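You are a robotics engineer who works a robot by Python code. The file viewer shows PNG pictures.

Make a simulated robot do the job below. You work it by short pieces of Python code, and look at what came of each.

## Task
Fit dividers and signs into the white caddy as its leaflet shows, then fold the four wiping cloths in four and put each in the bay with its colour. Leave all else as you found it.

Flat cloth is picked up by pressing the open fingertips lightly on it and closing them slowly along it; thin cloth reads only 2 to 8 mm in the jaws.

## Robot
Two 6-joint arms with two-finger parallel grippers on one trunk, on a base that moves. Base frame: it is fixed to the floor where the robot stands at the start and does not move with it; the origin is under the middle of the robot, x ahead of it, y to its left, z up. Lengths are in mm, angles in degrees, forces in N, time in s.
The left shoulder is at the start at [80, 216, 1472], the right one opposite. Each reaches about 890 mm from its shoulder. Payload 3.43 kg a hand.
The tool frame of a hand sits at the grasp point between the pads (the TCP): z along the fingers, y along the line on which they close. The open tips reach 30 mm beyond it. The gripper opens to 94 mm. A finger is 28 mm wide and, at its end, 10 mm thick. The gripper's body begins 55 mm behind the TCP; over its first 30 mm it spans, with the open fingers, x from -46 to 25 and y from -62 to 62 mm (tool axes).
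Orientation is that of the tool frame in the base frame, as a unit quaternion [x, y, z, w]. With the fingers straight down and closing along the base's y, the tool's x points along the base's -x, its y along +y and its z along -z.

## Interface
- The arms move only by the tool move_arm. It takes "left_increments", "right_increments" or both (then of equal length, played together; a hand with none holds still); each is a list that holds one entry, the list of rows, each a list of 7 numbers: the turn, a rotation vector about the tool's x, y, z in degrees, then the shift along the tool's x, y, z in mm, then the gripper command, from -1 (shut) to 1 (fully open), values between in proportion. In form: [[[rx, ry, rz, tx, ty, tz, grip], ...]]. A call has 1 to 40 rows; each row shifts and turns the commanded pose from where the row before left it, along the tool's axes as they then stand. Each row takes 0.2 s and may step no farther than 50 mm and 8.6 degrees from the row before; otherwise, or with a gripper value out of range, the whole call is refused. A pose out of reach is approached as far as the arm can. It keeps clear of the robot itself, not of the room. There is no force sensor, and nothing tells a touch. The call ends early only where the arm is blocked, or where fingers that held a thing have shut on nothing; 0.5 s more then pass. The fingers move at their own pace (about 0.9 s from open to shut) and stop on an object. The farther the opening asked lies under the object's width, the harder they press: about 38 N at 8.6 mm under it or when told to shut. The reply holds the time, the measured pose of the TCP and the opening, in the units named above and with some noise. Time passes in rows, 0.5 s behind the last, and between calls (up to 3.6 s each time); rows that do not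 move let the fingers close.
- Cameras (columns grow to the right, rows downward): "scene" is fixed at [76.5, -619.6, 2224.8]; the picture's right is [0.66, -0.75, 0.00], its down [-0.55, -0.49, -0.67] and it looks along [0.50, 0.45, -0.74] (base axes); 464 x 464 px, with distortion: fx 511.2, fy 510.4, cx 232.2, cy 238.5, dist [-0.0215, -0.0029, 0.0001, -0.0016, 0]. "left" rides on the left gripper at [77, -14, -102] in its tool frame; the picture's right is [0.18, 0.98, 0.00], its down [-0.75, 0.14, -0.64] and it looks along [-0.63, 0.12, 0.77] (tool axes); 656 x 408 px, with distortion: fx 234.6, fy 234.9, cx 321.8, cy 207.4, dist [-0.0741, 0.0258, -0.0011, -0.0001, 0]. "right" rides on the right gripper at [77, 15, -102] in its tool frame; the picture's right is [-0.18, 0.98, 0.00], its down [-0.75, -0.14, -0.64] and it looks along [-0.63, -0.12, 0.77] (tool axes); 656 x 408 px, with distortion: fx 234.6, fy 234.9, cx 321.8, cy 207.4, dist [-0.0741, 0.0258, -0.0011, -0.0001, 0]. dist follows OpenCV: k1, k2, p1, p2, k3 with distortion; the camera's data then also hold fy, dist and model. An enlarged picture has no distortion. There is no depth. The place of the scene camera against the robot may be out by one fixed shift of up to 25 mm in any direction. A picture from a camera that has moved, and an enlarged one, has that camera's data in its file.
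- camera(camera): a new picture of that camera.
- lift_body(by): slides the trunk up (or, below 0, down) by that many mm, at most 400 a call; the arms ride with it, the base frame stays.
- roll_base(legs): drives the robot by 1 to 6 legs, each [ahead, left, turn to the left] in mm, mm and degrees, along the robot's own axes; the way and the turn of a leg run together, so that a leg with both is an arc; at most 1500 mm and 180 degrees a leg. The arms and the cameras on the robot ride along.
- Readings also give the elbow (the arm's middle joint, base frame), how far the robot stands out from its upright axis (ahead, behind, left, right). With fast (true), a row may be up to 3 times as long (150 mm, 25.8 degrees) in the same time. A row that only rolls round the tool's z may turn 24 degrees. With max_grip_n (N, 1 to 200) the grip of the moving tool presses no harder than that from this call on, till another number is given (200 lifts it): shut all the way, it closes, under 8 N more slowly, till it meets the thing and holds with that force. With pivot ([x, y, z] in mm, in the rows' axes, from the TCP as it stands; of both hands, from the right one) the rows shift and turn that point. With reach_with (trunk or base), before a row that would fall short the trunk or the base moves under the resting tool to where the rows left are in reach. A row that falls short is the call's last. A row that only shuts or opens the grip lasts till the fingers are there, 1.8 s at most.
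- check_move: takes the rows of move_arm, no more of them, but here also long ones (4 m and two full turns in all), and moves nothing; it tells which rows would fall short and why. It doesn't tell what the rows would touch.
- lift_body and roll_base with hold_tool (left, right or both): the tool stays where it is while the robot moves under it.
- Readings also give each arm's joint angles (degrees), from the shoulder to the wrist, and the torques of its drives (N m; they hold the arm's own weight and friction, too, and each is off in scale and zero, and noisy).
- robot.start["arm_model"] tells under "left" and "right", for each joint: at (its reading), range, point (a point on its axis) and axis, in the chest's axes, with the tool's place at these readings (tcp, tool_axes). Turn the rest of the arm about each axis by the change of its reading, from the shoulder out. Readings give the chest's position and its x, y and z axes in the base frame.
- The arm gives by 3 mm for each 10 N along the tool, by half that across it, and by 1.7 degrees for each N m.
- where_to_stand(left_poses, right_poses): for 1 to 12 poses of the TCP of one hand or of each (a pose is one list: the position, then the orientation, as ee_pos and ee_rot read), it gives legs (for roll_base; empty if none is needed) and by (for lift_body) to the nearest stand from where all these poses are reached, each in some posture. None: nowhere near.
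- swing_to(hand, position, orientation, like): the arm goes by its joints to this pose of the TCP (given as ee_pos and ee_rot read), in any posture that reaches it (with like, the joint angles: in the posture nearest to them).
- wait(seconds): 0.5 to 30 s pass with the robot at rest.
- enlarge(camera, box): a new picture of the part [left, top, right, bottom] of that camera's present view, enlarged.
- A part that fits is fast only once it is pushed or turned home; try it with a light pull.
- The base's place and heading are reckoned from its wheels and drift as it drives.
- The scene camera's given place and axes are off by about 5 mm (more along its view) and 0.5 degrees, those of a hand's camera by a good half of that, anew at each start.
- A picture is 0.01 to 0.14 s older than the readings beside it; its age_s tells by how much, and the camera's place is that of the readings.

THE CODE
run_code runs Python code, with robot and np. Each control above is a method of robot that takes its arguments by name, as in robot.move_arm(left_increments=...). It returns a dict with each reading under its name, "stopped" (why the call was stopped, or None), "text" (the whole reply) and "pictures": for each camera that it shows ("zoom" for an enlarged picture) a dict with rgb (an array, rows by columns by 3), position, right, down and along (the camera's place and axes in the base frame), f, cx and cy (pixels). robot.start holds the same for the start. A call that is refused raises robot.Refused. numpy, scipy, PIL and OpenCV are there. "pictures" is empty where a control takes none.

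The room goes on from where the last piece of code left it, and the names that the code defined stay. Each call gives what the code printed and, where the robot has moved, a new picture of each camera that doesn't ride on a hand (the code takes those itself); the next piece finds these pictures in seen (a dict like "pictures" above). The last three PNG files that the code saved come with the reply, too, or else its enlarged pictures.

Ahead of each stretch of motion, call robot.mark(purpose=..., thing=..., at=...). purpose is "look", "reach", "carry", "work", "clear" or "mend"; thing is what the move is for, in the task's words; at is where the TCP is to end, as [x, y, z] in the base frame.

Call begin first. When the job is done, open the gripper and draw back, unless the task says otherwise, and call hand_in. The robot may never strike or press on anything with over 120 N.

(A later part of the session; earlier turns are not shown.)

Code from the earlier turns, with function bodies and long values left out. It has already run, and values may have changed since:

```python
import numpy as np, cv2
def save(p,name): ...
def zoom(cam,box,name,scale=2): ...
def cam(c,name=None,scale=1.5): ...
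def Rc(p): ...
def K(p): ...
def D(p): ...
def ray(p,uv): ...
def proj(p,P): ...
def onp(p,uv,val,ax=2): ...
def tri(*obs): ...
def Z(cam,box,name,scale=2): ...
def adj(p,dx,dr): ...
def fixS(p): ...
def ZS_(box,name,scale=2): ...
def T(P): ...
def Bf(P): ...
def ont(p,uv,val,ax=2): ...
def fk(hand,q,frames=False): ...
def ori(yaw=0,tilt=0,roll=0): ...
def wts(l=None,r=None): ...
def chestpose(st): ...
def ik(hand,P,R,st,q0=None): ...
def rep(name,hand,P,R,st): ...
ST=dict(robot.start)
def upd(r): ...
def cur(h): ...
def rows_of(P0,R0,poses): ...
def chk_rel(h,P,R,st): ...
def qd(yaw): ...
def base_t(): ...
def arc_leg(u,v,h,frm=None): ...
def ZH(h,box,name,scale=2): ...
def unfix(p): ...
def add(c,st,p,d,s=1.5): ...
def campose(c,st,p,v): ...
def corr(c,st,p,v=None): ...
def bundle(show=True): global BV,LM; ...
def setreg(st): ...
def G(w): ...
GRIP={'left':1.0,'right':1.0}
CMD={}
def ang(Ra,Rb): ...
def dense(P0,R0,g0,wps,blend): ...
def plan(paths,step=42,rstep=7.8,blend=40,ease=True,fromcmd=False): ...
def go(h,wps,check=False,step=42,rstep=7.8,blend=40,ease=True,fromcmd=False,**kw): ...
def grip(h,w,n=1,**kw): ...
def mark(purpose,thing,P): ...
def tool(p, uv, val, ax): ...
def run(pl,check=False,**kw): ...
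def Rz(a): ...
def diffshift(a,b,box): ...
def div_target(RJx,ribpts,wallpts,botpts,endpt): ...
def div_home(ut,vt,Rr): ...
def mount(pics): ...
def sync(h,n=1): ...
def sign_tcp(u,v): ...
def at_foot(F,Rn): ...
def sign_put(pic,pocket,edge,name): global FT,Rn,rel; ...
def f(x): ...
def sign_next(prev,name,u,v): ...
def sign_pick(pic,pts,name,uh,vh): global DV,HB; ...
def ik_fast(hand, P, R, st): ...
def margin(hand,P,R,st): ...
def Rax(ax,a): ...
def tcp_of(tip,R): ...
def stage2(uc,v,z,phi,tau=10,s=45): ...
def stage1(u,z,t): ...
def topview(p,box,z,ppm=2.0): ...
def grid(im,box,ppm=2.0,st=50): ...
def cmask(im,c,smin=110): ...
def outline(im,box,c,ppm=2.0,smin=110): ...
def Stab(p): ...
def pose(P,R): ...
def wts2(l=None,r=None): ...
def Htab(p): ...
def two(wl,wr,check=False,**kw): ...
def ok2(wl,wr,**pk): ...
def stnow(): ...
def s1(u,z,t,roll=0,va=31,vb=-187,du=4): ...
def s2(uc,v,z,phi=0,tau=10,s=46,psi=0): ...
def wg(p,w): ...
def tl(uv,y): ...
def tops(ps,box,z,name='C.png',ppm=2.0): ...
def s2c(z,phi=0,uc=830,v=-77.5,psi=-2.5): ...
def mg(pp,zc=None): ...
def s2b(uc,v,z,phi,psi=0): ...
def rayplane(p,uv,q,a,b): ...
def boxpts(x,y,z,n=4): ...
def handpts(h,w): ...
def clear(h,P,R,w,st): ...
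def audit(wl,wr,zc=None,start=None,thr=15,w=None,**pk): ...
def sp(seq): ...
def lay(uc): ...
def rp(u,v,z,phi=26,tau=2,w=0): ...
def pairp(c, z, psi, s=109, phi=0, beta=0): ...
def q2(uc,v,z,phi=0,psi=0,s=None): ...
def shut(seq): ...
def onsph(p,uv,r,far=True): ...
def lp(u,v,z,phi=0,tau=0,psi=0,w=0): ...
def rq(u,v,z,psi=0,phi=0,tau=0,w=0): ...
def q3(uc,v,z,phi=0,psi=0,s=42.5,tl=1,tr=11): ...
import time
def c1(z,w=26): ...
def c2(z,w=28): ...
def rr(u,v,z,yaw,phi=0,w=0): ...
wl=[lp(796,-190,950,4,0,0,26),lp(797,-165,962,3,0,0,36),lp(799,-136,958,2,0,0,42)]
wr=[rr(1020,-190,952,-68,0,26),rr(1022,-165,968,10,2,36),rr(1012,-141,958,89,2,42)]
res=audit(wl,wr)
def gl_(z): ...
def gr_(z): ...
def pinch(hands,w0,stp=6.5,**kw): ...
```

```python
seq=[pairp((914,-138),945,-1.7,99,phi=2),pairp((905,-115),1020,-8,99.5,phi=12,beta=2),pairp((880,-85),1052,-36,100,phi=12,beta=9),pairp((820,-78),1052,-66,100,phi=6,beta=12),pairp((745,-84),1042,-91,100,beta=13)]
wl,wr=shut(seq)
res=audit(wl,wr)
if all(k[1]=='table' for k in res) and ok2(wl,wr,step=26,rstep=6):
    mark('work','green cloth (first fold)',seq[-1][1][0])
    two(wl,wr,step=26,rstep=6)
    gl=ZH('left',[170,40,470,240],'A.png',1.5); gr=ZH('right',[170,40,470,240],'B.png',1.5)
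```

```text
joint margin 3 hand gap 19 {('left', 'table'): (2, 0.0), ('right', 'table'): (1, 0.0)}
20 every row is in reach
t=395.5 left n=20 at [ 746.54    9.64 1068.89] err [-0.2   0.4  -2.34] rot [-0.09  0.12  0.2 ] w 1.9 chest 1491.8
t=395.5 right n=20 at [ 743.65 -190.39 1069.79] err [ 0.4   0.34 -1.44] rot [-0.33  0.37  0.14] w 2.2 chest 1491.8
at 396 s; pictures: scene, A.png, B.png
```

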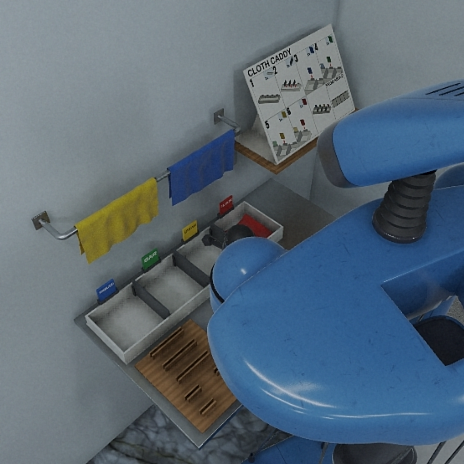

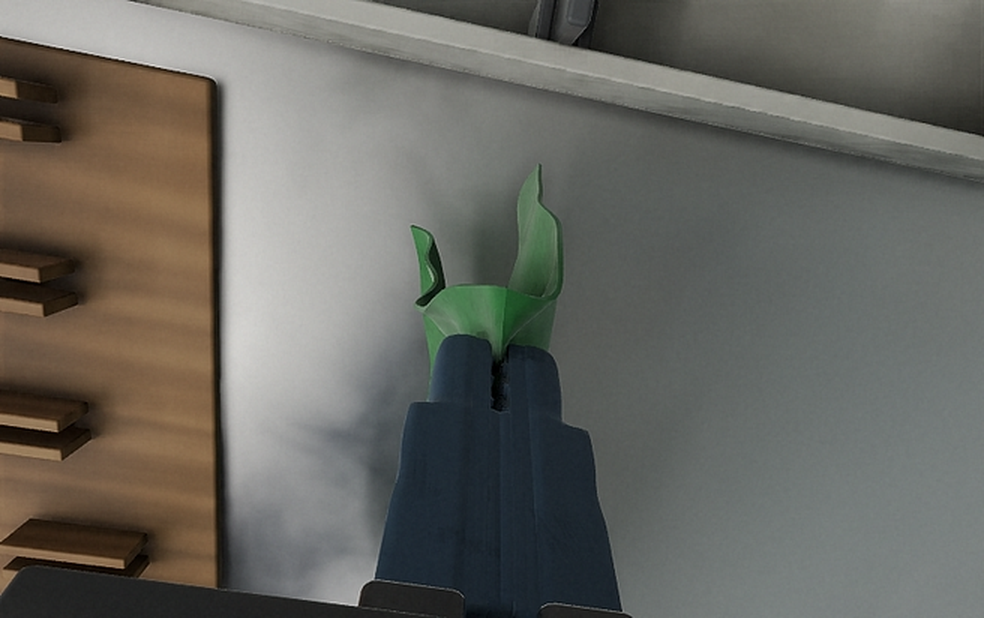

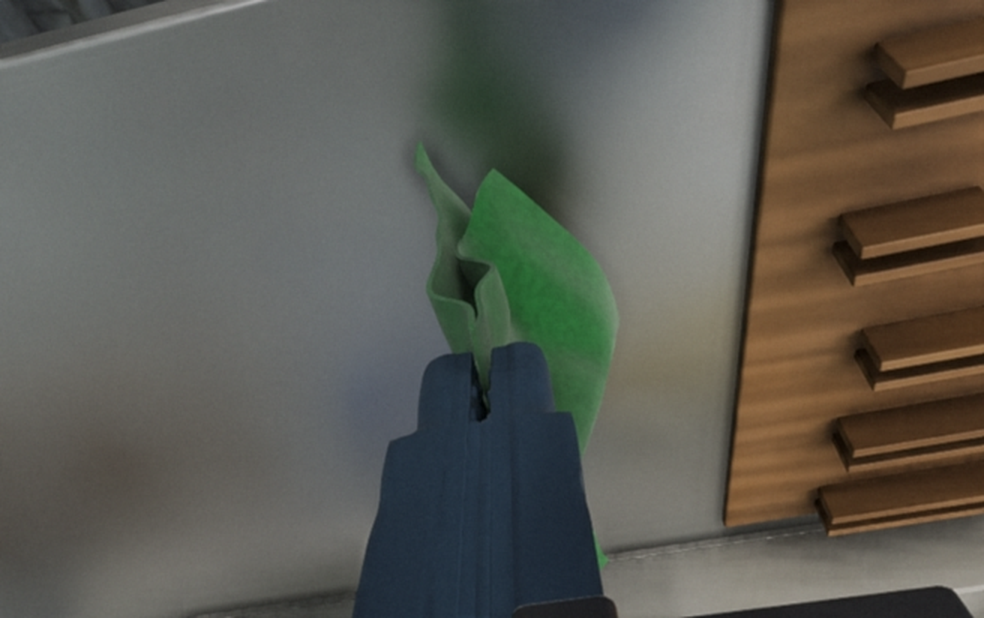

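```python
seq=[pairp((748,-84),1016,-91,100,phi=-1,beta=13),pairp((785,-84),992,-91,100,phi=-6,beta=13),pairp((842,-84),943,-91,100,phi=-14,beta=10),pairp((886,-84),909.5,-91,100,phi=-18,beta=6)]
wl,wr=shut(seq)
res=audit(wl,wr)
assert all(k[1]=='table' and v[0]>=2 for k,v in res.items())
if ok2(wl,wr,step=16,blend=20):
    mark('work','green cloth (first fold)',seq[-1][1][0])
    two(wl,wr,step=16,blend=20)
    gl=ZH('left',[0,0,656,408],'A.png',1.5); gr=ZH('right',[0,0,656,408],'B.png',1.5)
    tops([gl,gr],(700,-250,960,90),903,'C.png',2)
```

```text
joint margin 3 hand gap 19 {('left', 'table'): (4, 4.0), ('right', 'table'): (4, 4.0)}
14 every row is in reach
t=403.2 left n=14 at [897.71  12.39 937.99] err [ 0.69 -0.45  0.13] rot [ 0.52 -0.08 -0.48] w 1.9 chest 1491.8
t=403.2 right n=14 at [ 893.81 -187.49  938.19] err [ 0.28 -0.37  0.33] rot [ 0.23 -0.12 -0.18] w 2.2 chest 1491.8
at 403 s; pictures: scene, A.png, B.png, C.png
```

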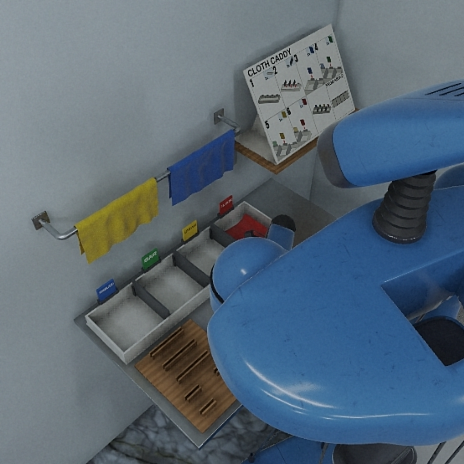

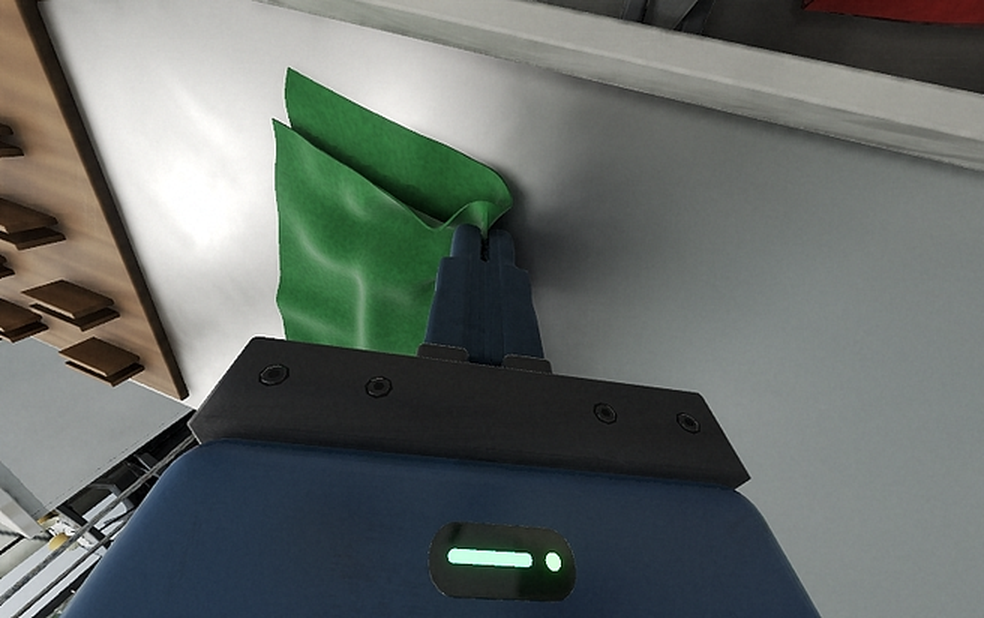

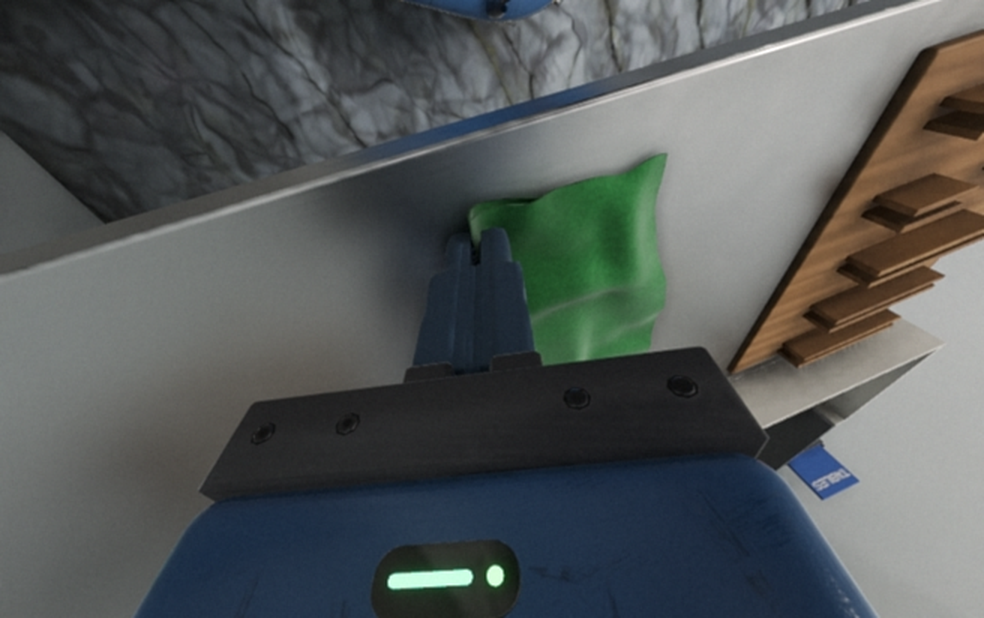

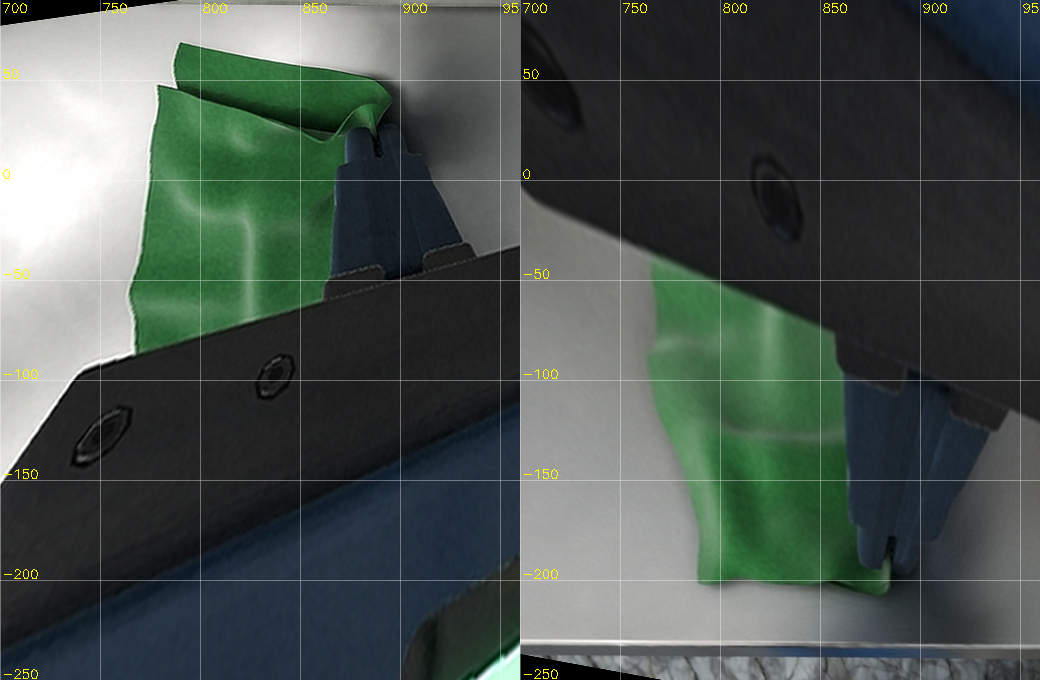

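```python
z1=ZH('left',[160,30,400,240],'A.png',1.5); z2=ZH('right',[290,85,470,250],'B.png',1.5)
```

```text
at 403 s; pictures: A.png, B.png
```

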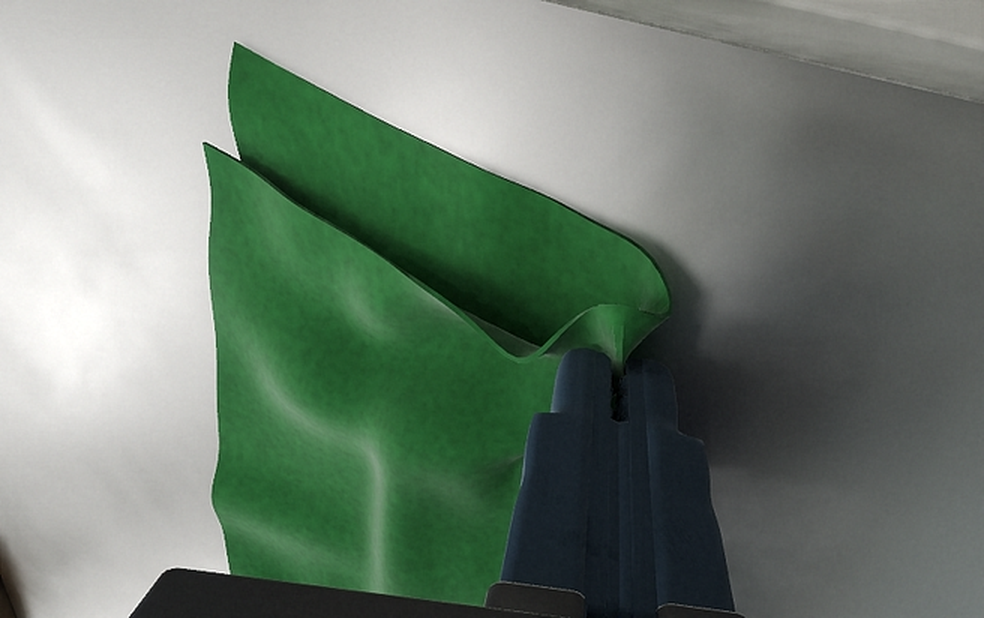

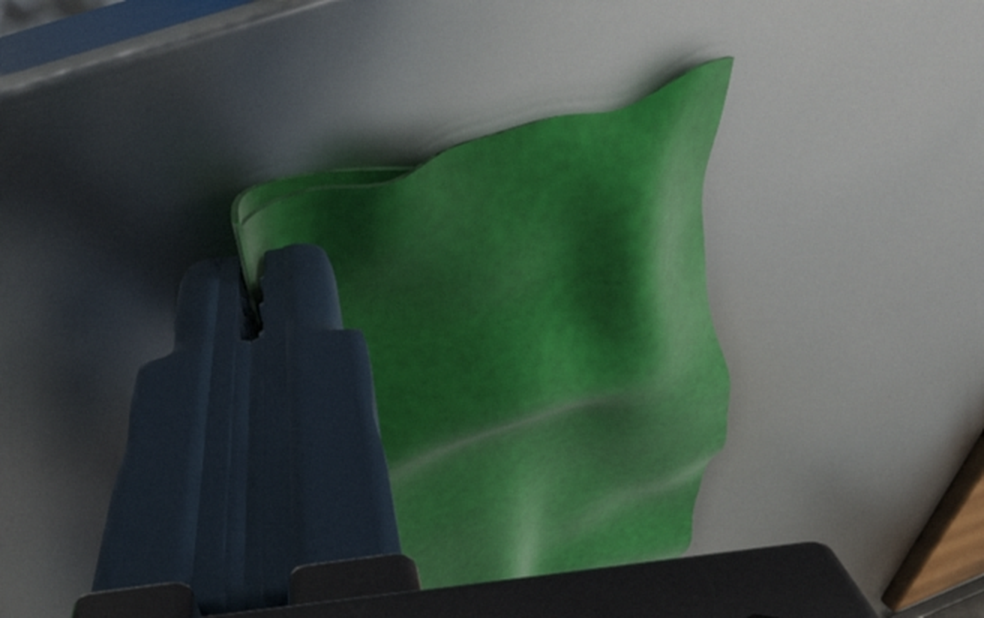

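```python
seq=[pairp((860,-84),950,-91,100,phi=-12,beta=9),pairp((790,-84),1020,-91,100,phi=-4,beta=13),pairp((725,-84),1052,-91,100.5,beta=15)]
wl,wr=shut(seq)
res=audit(wl,wr)
assert all(k[1]=='table' and v[0]>=2 for k,v in res.items())
if ok2(wl,wr,step=26):
    mark('mend','green cloth (lay the first fold again)',seq[-1][1][0])
    two(wl,wr,step=26)
    gl=ZH('left',[200,70,440,220],'A.png',1.5); gr=ZH('right',[200,50,440,240],'B.png',1.5); zs=ZS_([170,220,260,310],'C.png',2)
```

```text
joint margin 3 hand gap 11 {('left', 'table'): (4, 0.0), ('right', 'table'): (4, 0.0)}
10 every row is in reach
t=405.7 left n=10 at [ 726.86    8.8  1080.49] err [ 0.1   0.08 -0.48] rot [-0.63  0.31  0.22] w 1.9 chest 1491.8
t=405.7 right n=10 at [ 723.21 -192.07 1081.09] err [-0.03  0.18  0.12] rot [-0.14  0.14  0.27] w 2.2 chest 1491.8
at 407 s; pictures: scene, A.png, B.png, C.png
```

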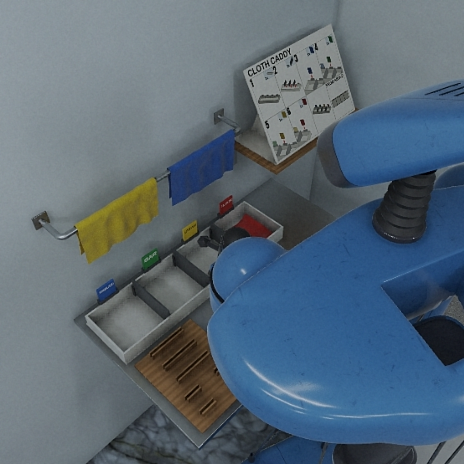

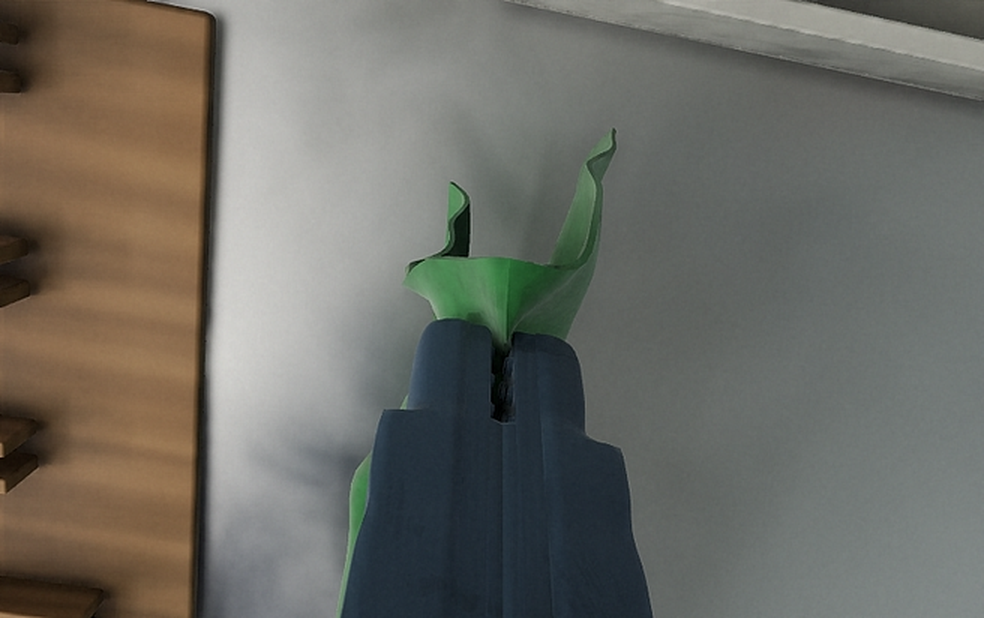

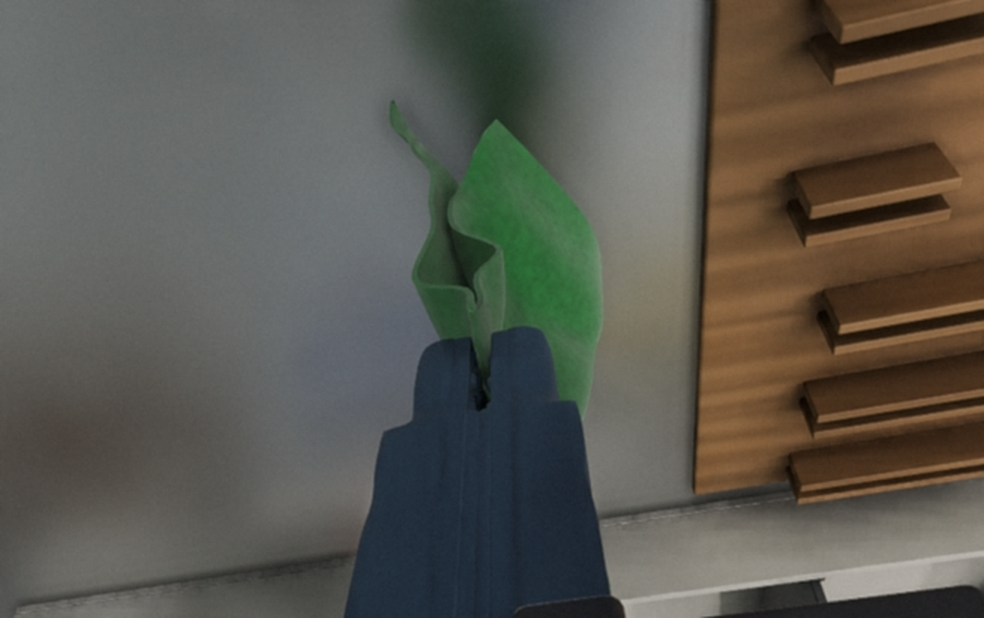

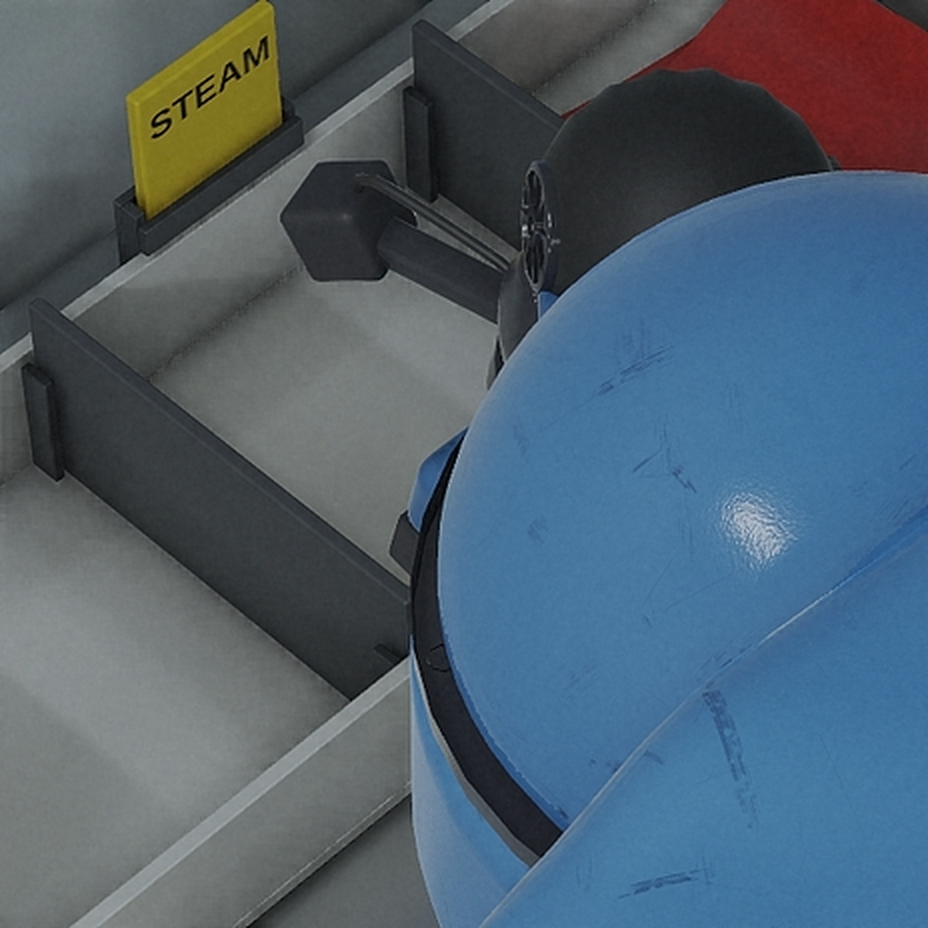

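```python
def tiltp(pp,dzl,dzr): return (pp[0][0]+[0,0,dzl],pp[0][1]),(pp[1][0]+[0,0,dzr],pp[1][1])
seq=[tiltp(pairp((750,-84),1030,-91,100,phi=-8,beta=12),-4,8),tiltp(pairp((800,-84),1008,-91,100,phi=-16,beta=10),-4,10),tiltp(pairp((860,-84),965,-91,100,phi=-20,beta=8),-2,6),pairp((915,-84),912,-91,100,phi=-22,beta=6)]
wl,wr=shut(seq)
res=audit(wl,wr)
assert all(k[1]=='table' and v[0]>=2 for k,v in res.items())
if ok2(wl,wr,step=26,blend=25):
    mark('work','green cloth (first fold)',seq[-1][1][0])
    two(wl,wr,step=26,blend=25)
    gl=ZH('left',[0,0,656,408],'A.png',1.5); gr=ZH('right',[0,0,656,408],'B.png',1.5)
    tops([gl,gr],(730,-250,990,90),903,'C.png',2)
```

```text
joint margin -99 hand gap 11 {('left', 'table'): (6, 4.0), ('right', 'table'): (6, 4.0)}
11 left hand would fall short: row 10, 11 (row 10: the arm is stretched; short by 3.0 mm and 0.0 degrees; no clear posture reaches the last pose from here; it does with the base 0.0 mm ahead and -200.0 to the left; with reach_with the robot looks for a place from which the rows are in reach)
at 409 s; pictures: scene
```

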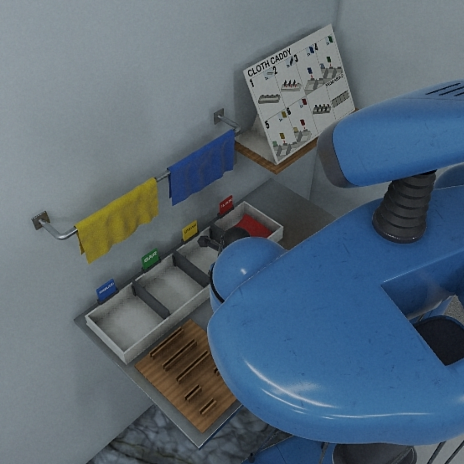

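```python
seq=[tiltp(pairp((750,-84),1030,-91,100,phi=-8,beta=12),-4,8),tiltp(pairp((800,-85),1008,-91,100,phi=-15,beta=10),-4,10),tiltp(pairp((856,-87),965,-91,100,phi=-16,beta=9),-2,6),pairp((905,-88),911,-91,100,phi=-14,beta=9)]
wl,wr=shut(seq)
res=audit(wl,wr)
assert all(k[1]=='table' and v[0]>=2 for k,v in res.items())
if ok2(wl,wr,step=26,blend=25):
    mark('work','green cloth (first fold)',seq[-1][1][0])
    two(wl,wr,step=26,blend=25)
    gl=ZH('left',[0,0,656,408],'A.png',1.5); gr=ZH('right',[0,0,656,408],'B.png',1.5)
    tops([gl,gr],(730,-250,990,90),903,'C.png',2)
```

```text
joint margin 1 hand gap 11 {('left', 'table'): (6, 4.0), ('right', 'table'): (6, 4.0)}
11 every row is in reach
t=411.7 left n=11 at [914.65   8.17 940.89] err [0.65 0.87 1.16] rot [ 0.18 -0.32  0.16] w 1.9 chest 1491.8
t=411.7 right n=11 at [ 910.64 -193.32  940.39] err [ 0.13 -0.65  0.66] rot [-0.02  0.19 -0.03] w 2.2 chest 1491.8
at 412 s; pictures: scene, A.png, B.png, C.png
```

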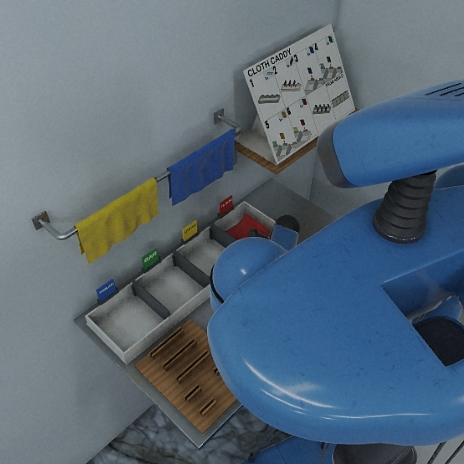

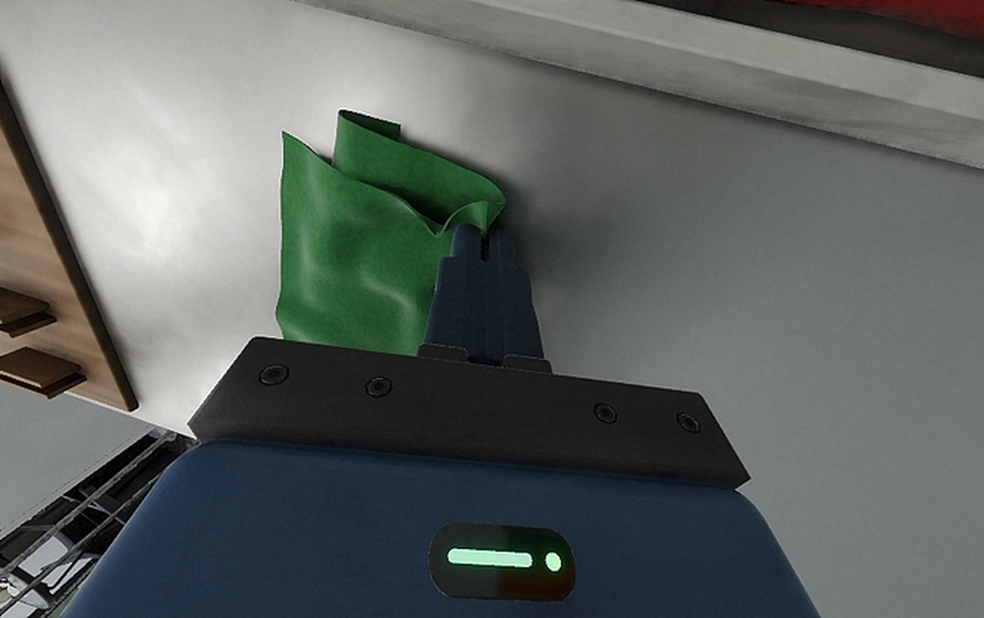

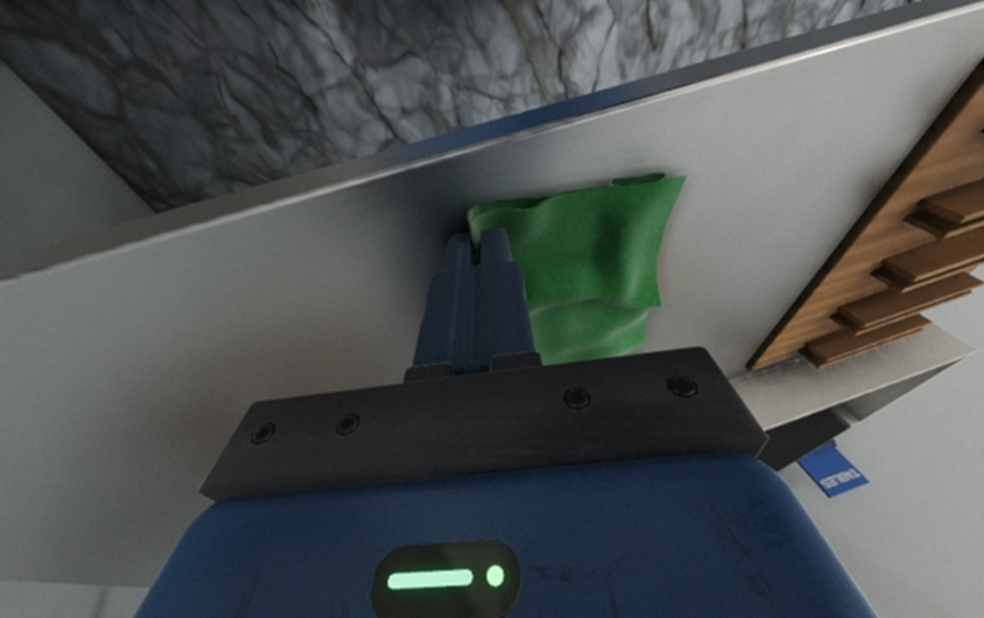

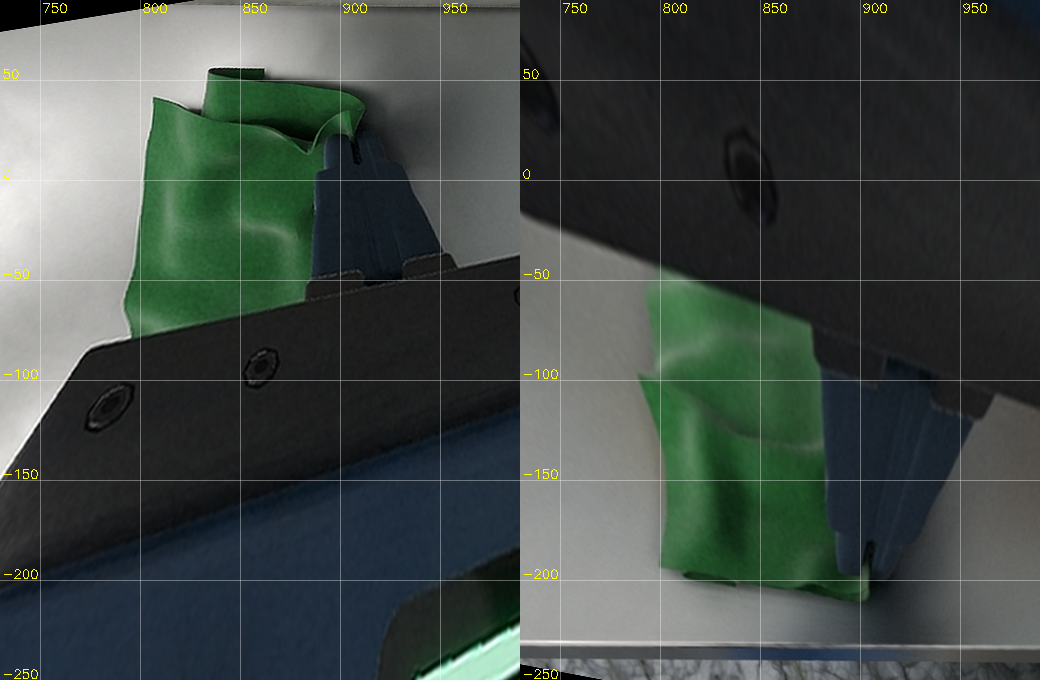

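```python
def simlay(path,curl=55,mu=0.3,Leg=20.,T=1.6,N=13,Ls=128.,tau=0.09,dt=4e-4,damp=1.5):
    # 2D chain, PBD length constraints, bending with rest curl near the tip; path = row end points (u,z,roll) at 0.2 s
    g=9810.; h=Ls/N; B=Leg**3*g
    k0=np.zeros(N-1); k0[-3:]=np.radians(curl)/3
    P=np.array(path,float); x=np.c_[np.full(N+1,P[0,0]),P[0,1]-h*np.arange(N+1)]; v=np.zeros_like(x)
    a=P[0].copy(); b=P[0].copy(); out=[]
    for it in range(int((T+1.0)/dt)):
        t=it*dt-1.0; tt=np.clip(t/0.2,0,len(P)-1); i=min(int(tt),len(P)-2); c=P[i]+(tt-i)*(P[i+1]-P[i])
        a+=(c-a)*dt/tau; b+=(a-b)*dt/tau
        e=np.diff(x,axis=0); th=np.unwrap(np.arctan2(e[:,0],-e[:,1])); M=B/h*(np.diff(th)-k0); M0=B/h*(th[0]-np.radians(b[2]))
        Q=np.zeros(N); Q[:-1]+=M; Q[1:]-=M; Q[0]-=M0
        n=np.c_[np.cos(th),np.sin(th)]; F=np.zeros_like(x); f=n*(Q/h)[:,None]; F[1:]+=f; F[:-1]-=f
        v+=dt*(F/h+[0,-g]-(damp if t>0 else 12)*v); y=x+dt*v; y[0]=b[:2]
        for _ in range(6):
            for s in (0,1):
                d=y[s+1::2]-y[s:-1:2]; l=np.linalg.norm(d,axis=1)[:,None]; cc=(l-h)*d/l*.5; y[s+1::2]-=cc; y[s:-1:2]+=cc
            y[0]=b[:2]
        pen=np.maximum(901-y[:,1],0); y[:,1]+=pen; dx=y[:,0]-x[:,0]; y[:,0]-=np.sign(dx)*np.minimum(abs(dx),mu*pen)
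        v=(y-x)/dt; x=y
    return x
def res_(x): 
    e=x[-1]-x[-2]; return ('TUCK' if e[0]>0 else 'ok', round(x[:,0].min()), round(x[-1,0]))
slow=[(725,1052,0),(735,1043,-4),(755,1029,-8),(778,1018,-12),(800,1007,-15),(820,992,-15),(840,976,-16),(858,960,-16),(876,942,-15),(894,922,-14),(905,911,-14)]
fast1=[(725,1040,0),(825,1010,-10),(890,945,-16),(905,920,-16),(908,911,-16)]
fast2=[(700,1038,0),(830,985,-14),(890,925,-16),(895,911,-16)]
fast3=[(690,1036,0),(810,950,-16),(860,920,-16),(870,911,-16)]
t0=time.time()
for cu in (30,55,80):
    print(cu,[res_(simlay(p,cu,T=0.2*len(p)+.4)) for p in (slow,fast1,fast2,fast3)],round(time.time()-t0))
```

```text
30 [('ok', 780, 780), ('ok', 783, 783), ('ok', 770, 770), ('ok', 745, 745)] 6
55 [('ok', 780, 780), ('ok', 783, 783), ('ok', 770, 770), ('ok', 745, 745)] 12
80 [('ok', 780, 780), ('ok', 783, 783), ('ok', 770, 770), ('ok', 745, 745)] 18
at 412 s; pictures: none, as the robot has not moved
```

```python
for mu,cu,Lg in [(0.12,55,20),(0.12,90,20),(0.3,120,20),(0.3,150,20),(0.15,70,32),(0.3,90,32),(0.3,130,13),(0.15,130,13)]:
    print(mu,cu,Lg,[res_(simlay(p,cu,mu,Lg,T=0.2*len(p)+.4,dt=3e-4)) for p in (slow,fast1,fast2,fast3)])
```

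```text
0.12 55 20 [('TUCK', 905, 1028), ('ok', 784, 784), ('ok', 770, 770), ('ok', 745, 745)]
0.12 90 20 [('TUCK', 905, 1027), ('ok', 784, 784), ('ok', 771, 771), ('ok', 746, 746)]
0.3 120 20 [('ok', 783, 783), ('ok', 787, 787), ('ok', 774, 774), ('ok', 747, 747)]
0.3 150 20 [('TUCK', 798, 801), ('TUCK', 807, 821), ('ok', 780, 780), ('ok', 750, 750)]
0.15 70 32 [('TUCK', 905, 1021), ('ok', 785, 785), ('ok', 772, 772), ('ok', 747, 747)]
0.3 90 32 [('ok', 784, 784), ('ok', 787, 787), ('ok', 774, 774), ('ok', 749, 749)]
0.3 130 13 [('TUCK', 795, 805), ('ok', 798, 798), ('ok', 785, 785), ('ok', 745, 745)]
0.15 130 13 [('TUCK', 803, 813), ('TUCK', 815, 836), ('ok', 798, 798), ('TUCK', 767, 777)]
at 412 s; pictures: none, as the robot has not moved
```

```python
seq=[pairp((872,-87),955,-91,100.5,phi=-10,beta=10),pairp((795,-86),1028,-91,101,phi=-4,beta=13),pairp((712,-86),1046,-91,101.5,beta=14)]
wl,wr=shut(seq)
res=audit(wl,wr)
assert all(k[1]=='table' and v[0]>=2 for k,v in res.items())
if ok2(wl,wr,step=28):
    mark('mend','green cloth (lay the first fold again)',seq[-1][1][0])
    two(wl,wr,step=28)
    sync('left');sync('right')
    gl=ZH('left',[200,70,440,220],'A.png',1.5); gr=ZH('right',[200,50,440,240],'B.png',1.5)
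def rawrows(seq):
    out={}
    for j,h in enumerate(('left','right')):
        P0,R0=cur(h); out[h+'_increments']=[rows_of(P0,R0,[(p[j][0],p[j][1],GRIP[h]) for p in seq])]
    return out
sw=[pairp((835,-87),988,-91,101.5,phi=-12,beta=11),pairp((892,-88),926,-91,101.5,phi=-15,beta=9),pairp((898,-88),916,-91,101.5,phi=-15,beta=9),pairp((900,-88),911,-91,101.5,phi=-15,beta=9)]
rw=rawrows(sw); print(np.round(rw['left_increments'][0],1)); print(audit(*shut(sw),blend=10)); print(robot.check_move(**rw)['text'])
```

```text
joint margin 2 hand gap 9 {('left', 'table'): (7, 0.0), ('right', 'table'): (6, 0.0)}
10 every row is in reach
t=414.1 left n=10 at [ 712.56    8.45 1075.09] err [-1.22  0.22 -0.02] rot [-0.1   0.19 -0.21] w 1.9 chest 1491.8
t=414.1 right n=10 at [ 711.81 -194.27 1073.29] err [ 1.58  0.47 -1.82] rot [0.13 0.08 0.02] w 2.2 chest 1491.8
[[ 11.7  -2.8   0.   -9.7 129.1  56.6  -1. ]
 [  3.   -1.9   0.5 -10.8  70.1  47.5  -1. ]
 [  0.    0.    0.   -1.5   8.4   8.   -1. ]
 [  0.    0.    0.   -0.7   3.2   4.2  -1. ]]
joint margin 3 hand gap 11 {('left', 'table'): (5, 4.0), ('right', 'table'): (5, 4.0)}
{('left', 'table'): (5, 4.0), ('right', 'table'): (5, 4.0)}
every row is in reach
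at 416 s; pictures: scene, A.png, B.png
```

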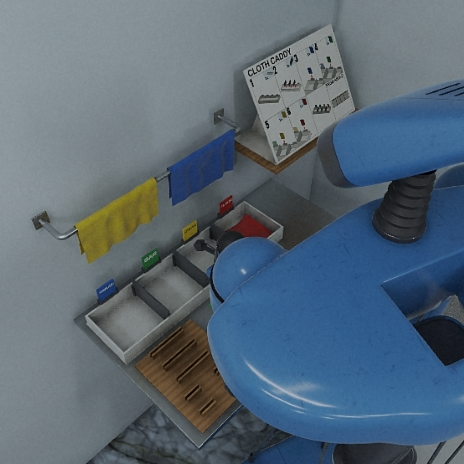

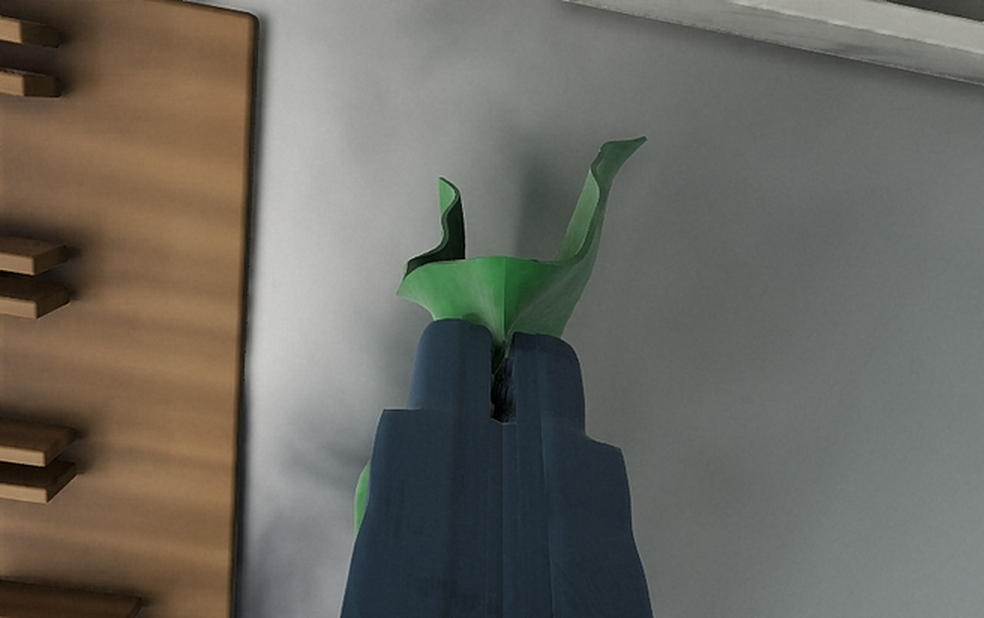

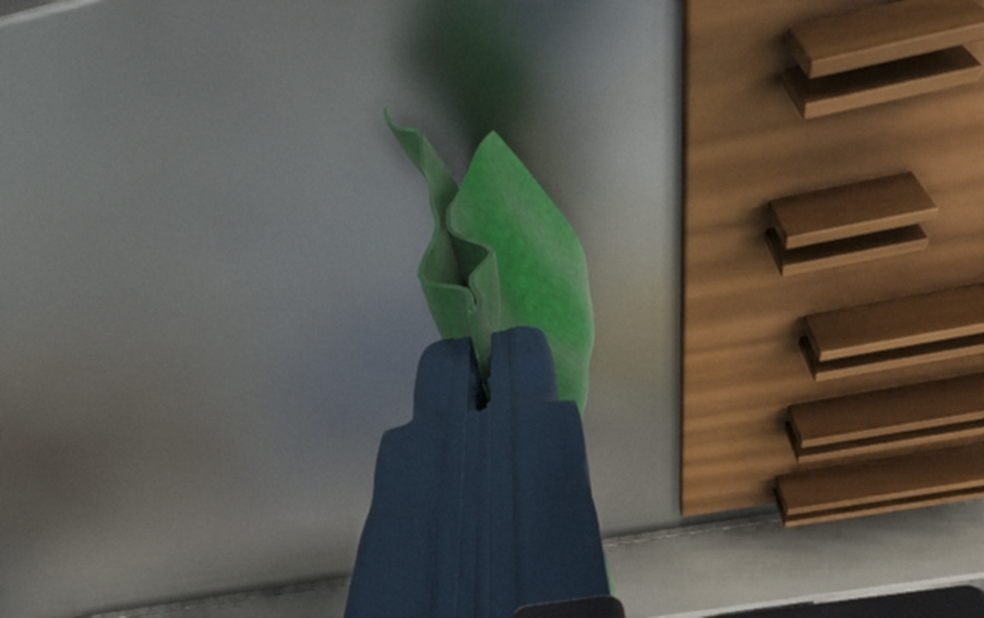

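```python
mark('work','green cloth (first fold)',sw[-1][1][0])
r=upd(robot.move_arm(**rw,fast=True)); print(r['stopped'],ST['clock'],cur('left')[0],cur('right')[0],ST['left_width'],ST['right_width'])
for j,h in enumerate(('left','right')): CMD[h]=sw[-1][j]
gl=ZH('left',[0,0,656,408],'A.png',1.5); gr=ZH('right',[0,0,656,408],'B.png',1.5)
tops([gl,gr],(730,-250,990,90),903,'C.png',2)
```

```text
None 417.9 [908.5  10.7 940.6] [ 905.3 -193.8  941.6] 1.9 2.2
at 418 s; pictures: scene, A.png, B.png, C.png
```

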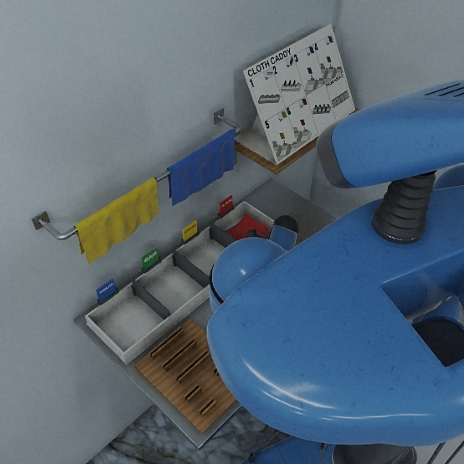

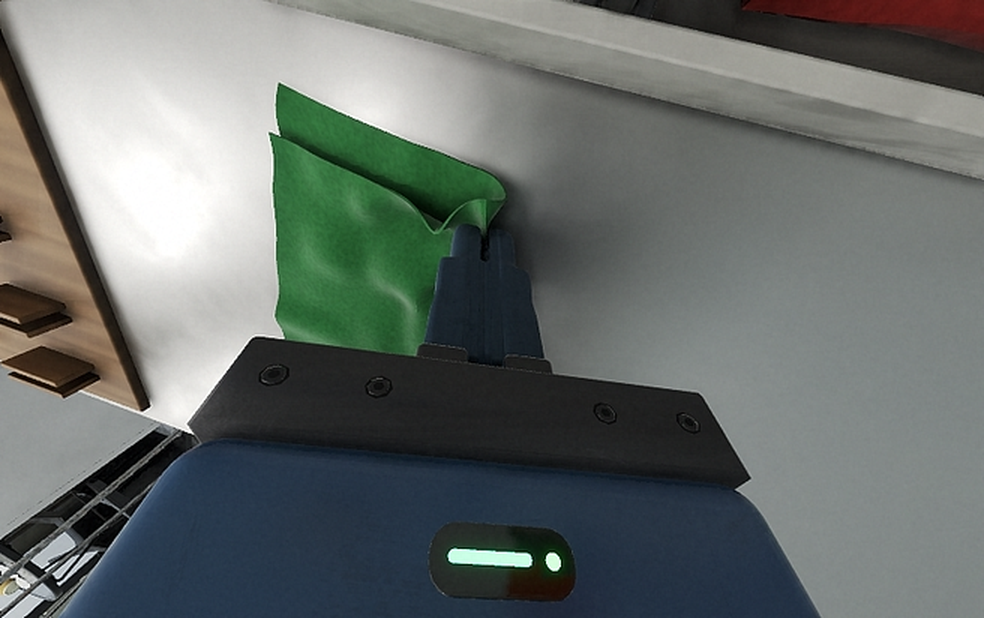

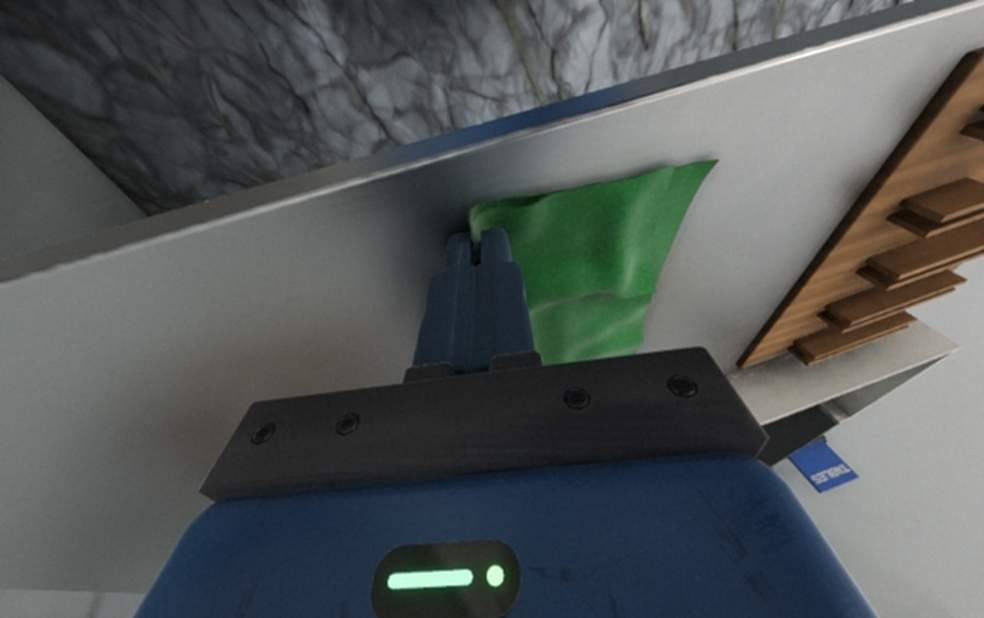

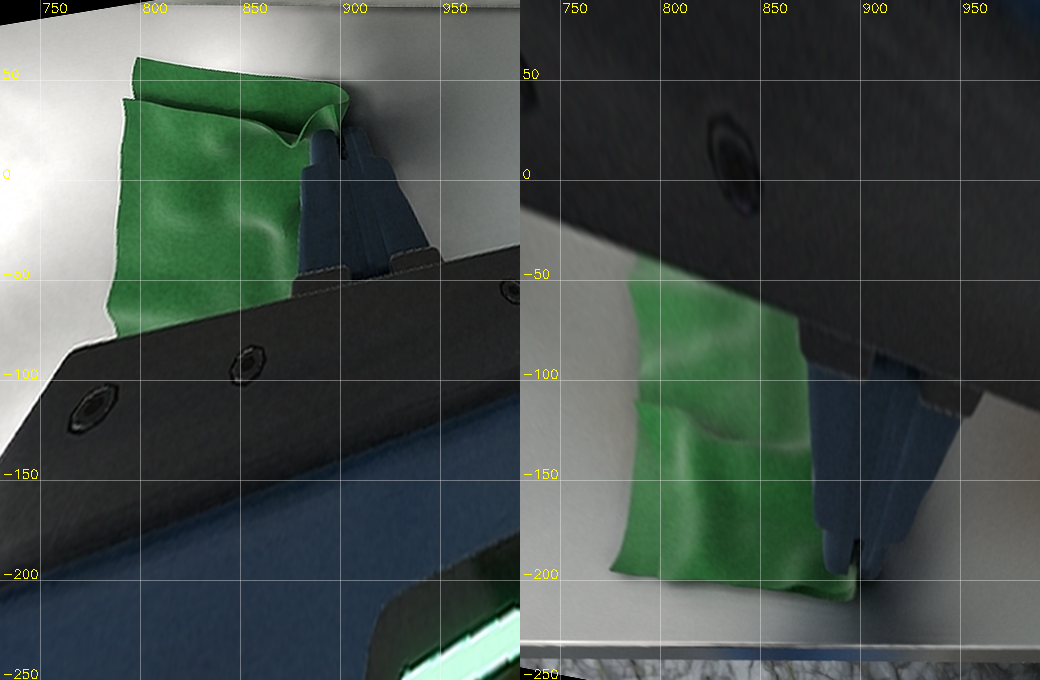

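```python
up=pairp((902,-88),950,-91,101.5,phi=-10,beta=9)
mid=s2(865,-80,990,0,6,90,-50)
pre=s2(838,-76,962,0,6,68,-12)
wl=[wg(up[0],26),wg(mid[0],36),wg(pre[0],42)]; wr=[wg(up[1],26),wg(mid[1],36),wg(pre[1],42)]
res=audit(wl,wr)
assert all(k[1]=='table' and v[0]>=2 for k,v in res.items())
if ok2(wl,wr,step=34):
    mark('clear','green cloth',up[1][0])
    grip(['left','right'],26,max_grip_n=200)
    mark('reach','green cloth (second fold)',pre[1][0])
    two(wl,wr,step=34)
    sync('left');sync('right')
    gl=ZH('left',[140,90,490,255],'A.png',1.5); gr=ZH('right',[150,40,510,255],'B.png',1.5)
    tops([gl,gr],(730,-240,960,90),903,'C.png',2.4)
```

```text
joint margin 6 hand gap 63 {('left', 'table'): (6, 0.0), ('right', 'table'): (7, 0.0)}
13 every row is in reach
t=418.6 left w 25.9 [909.5  11.4 940.2] None
t=418.6 right w 26.3 [ 906.3 -194.4  940.9] None
t=421.7 left n=13 at [768.16 -60.52 991.69] err [-0.26  0.69 -0.14] rot [ 0.21 -0.14 -0.28] w 41.1 chest 1491.8
t=421.7 right n=13 at [907.62 -90.33 991.89] err [0.04 0.46 0.06] rot [-0.32  0.15 -0.04] w 40.3 chest 1491.8
at 422 s; pictures: scene, A.png, B.png, C.png
```

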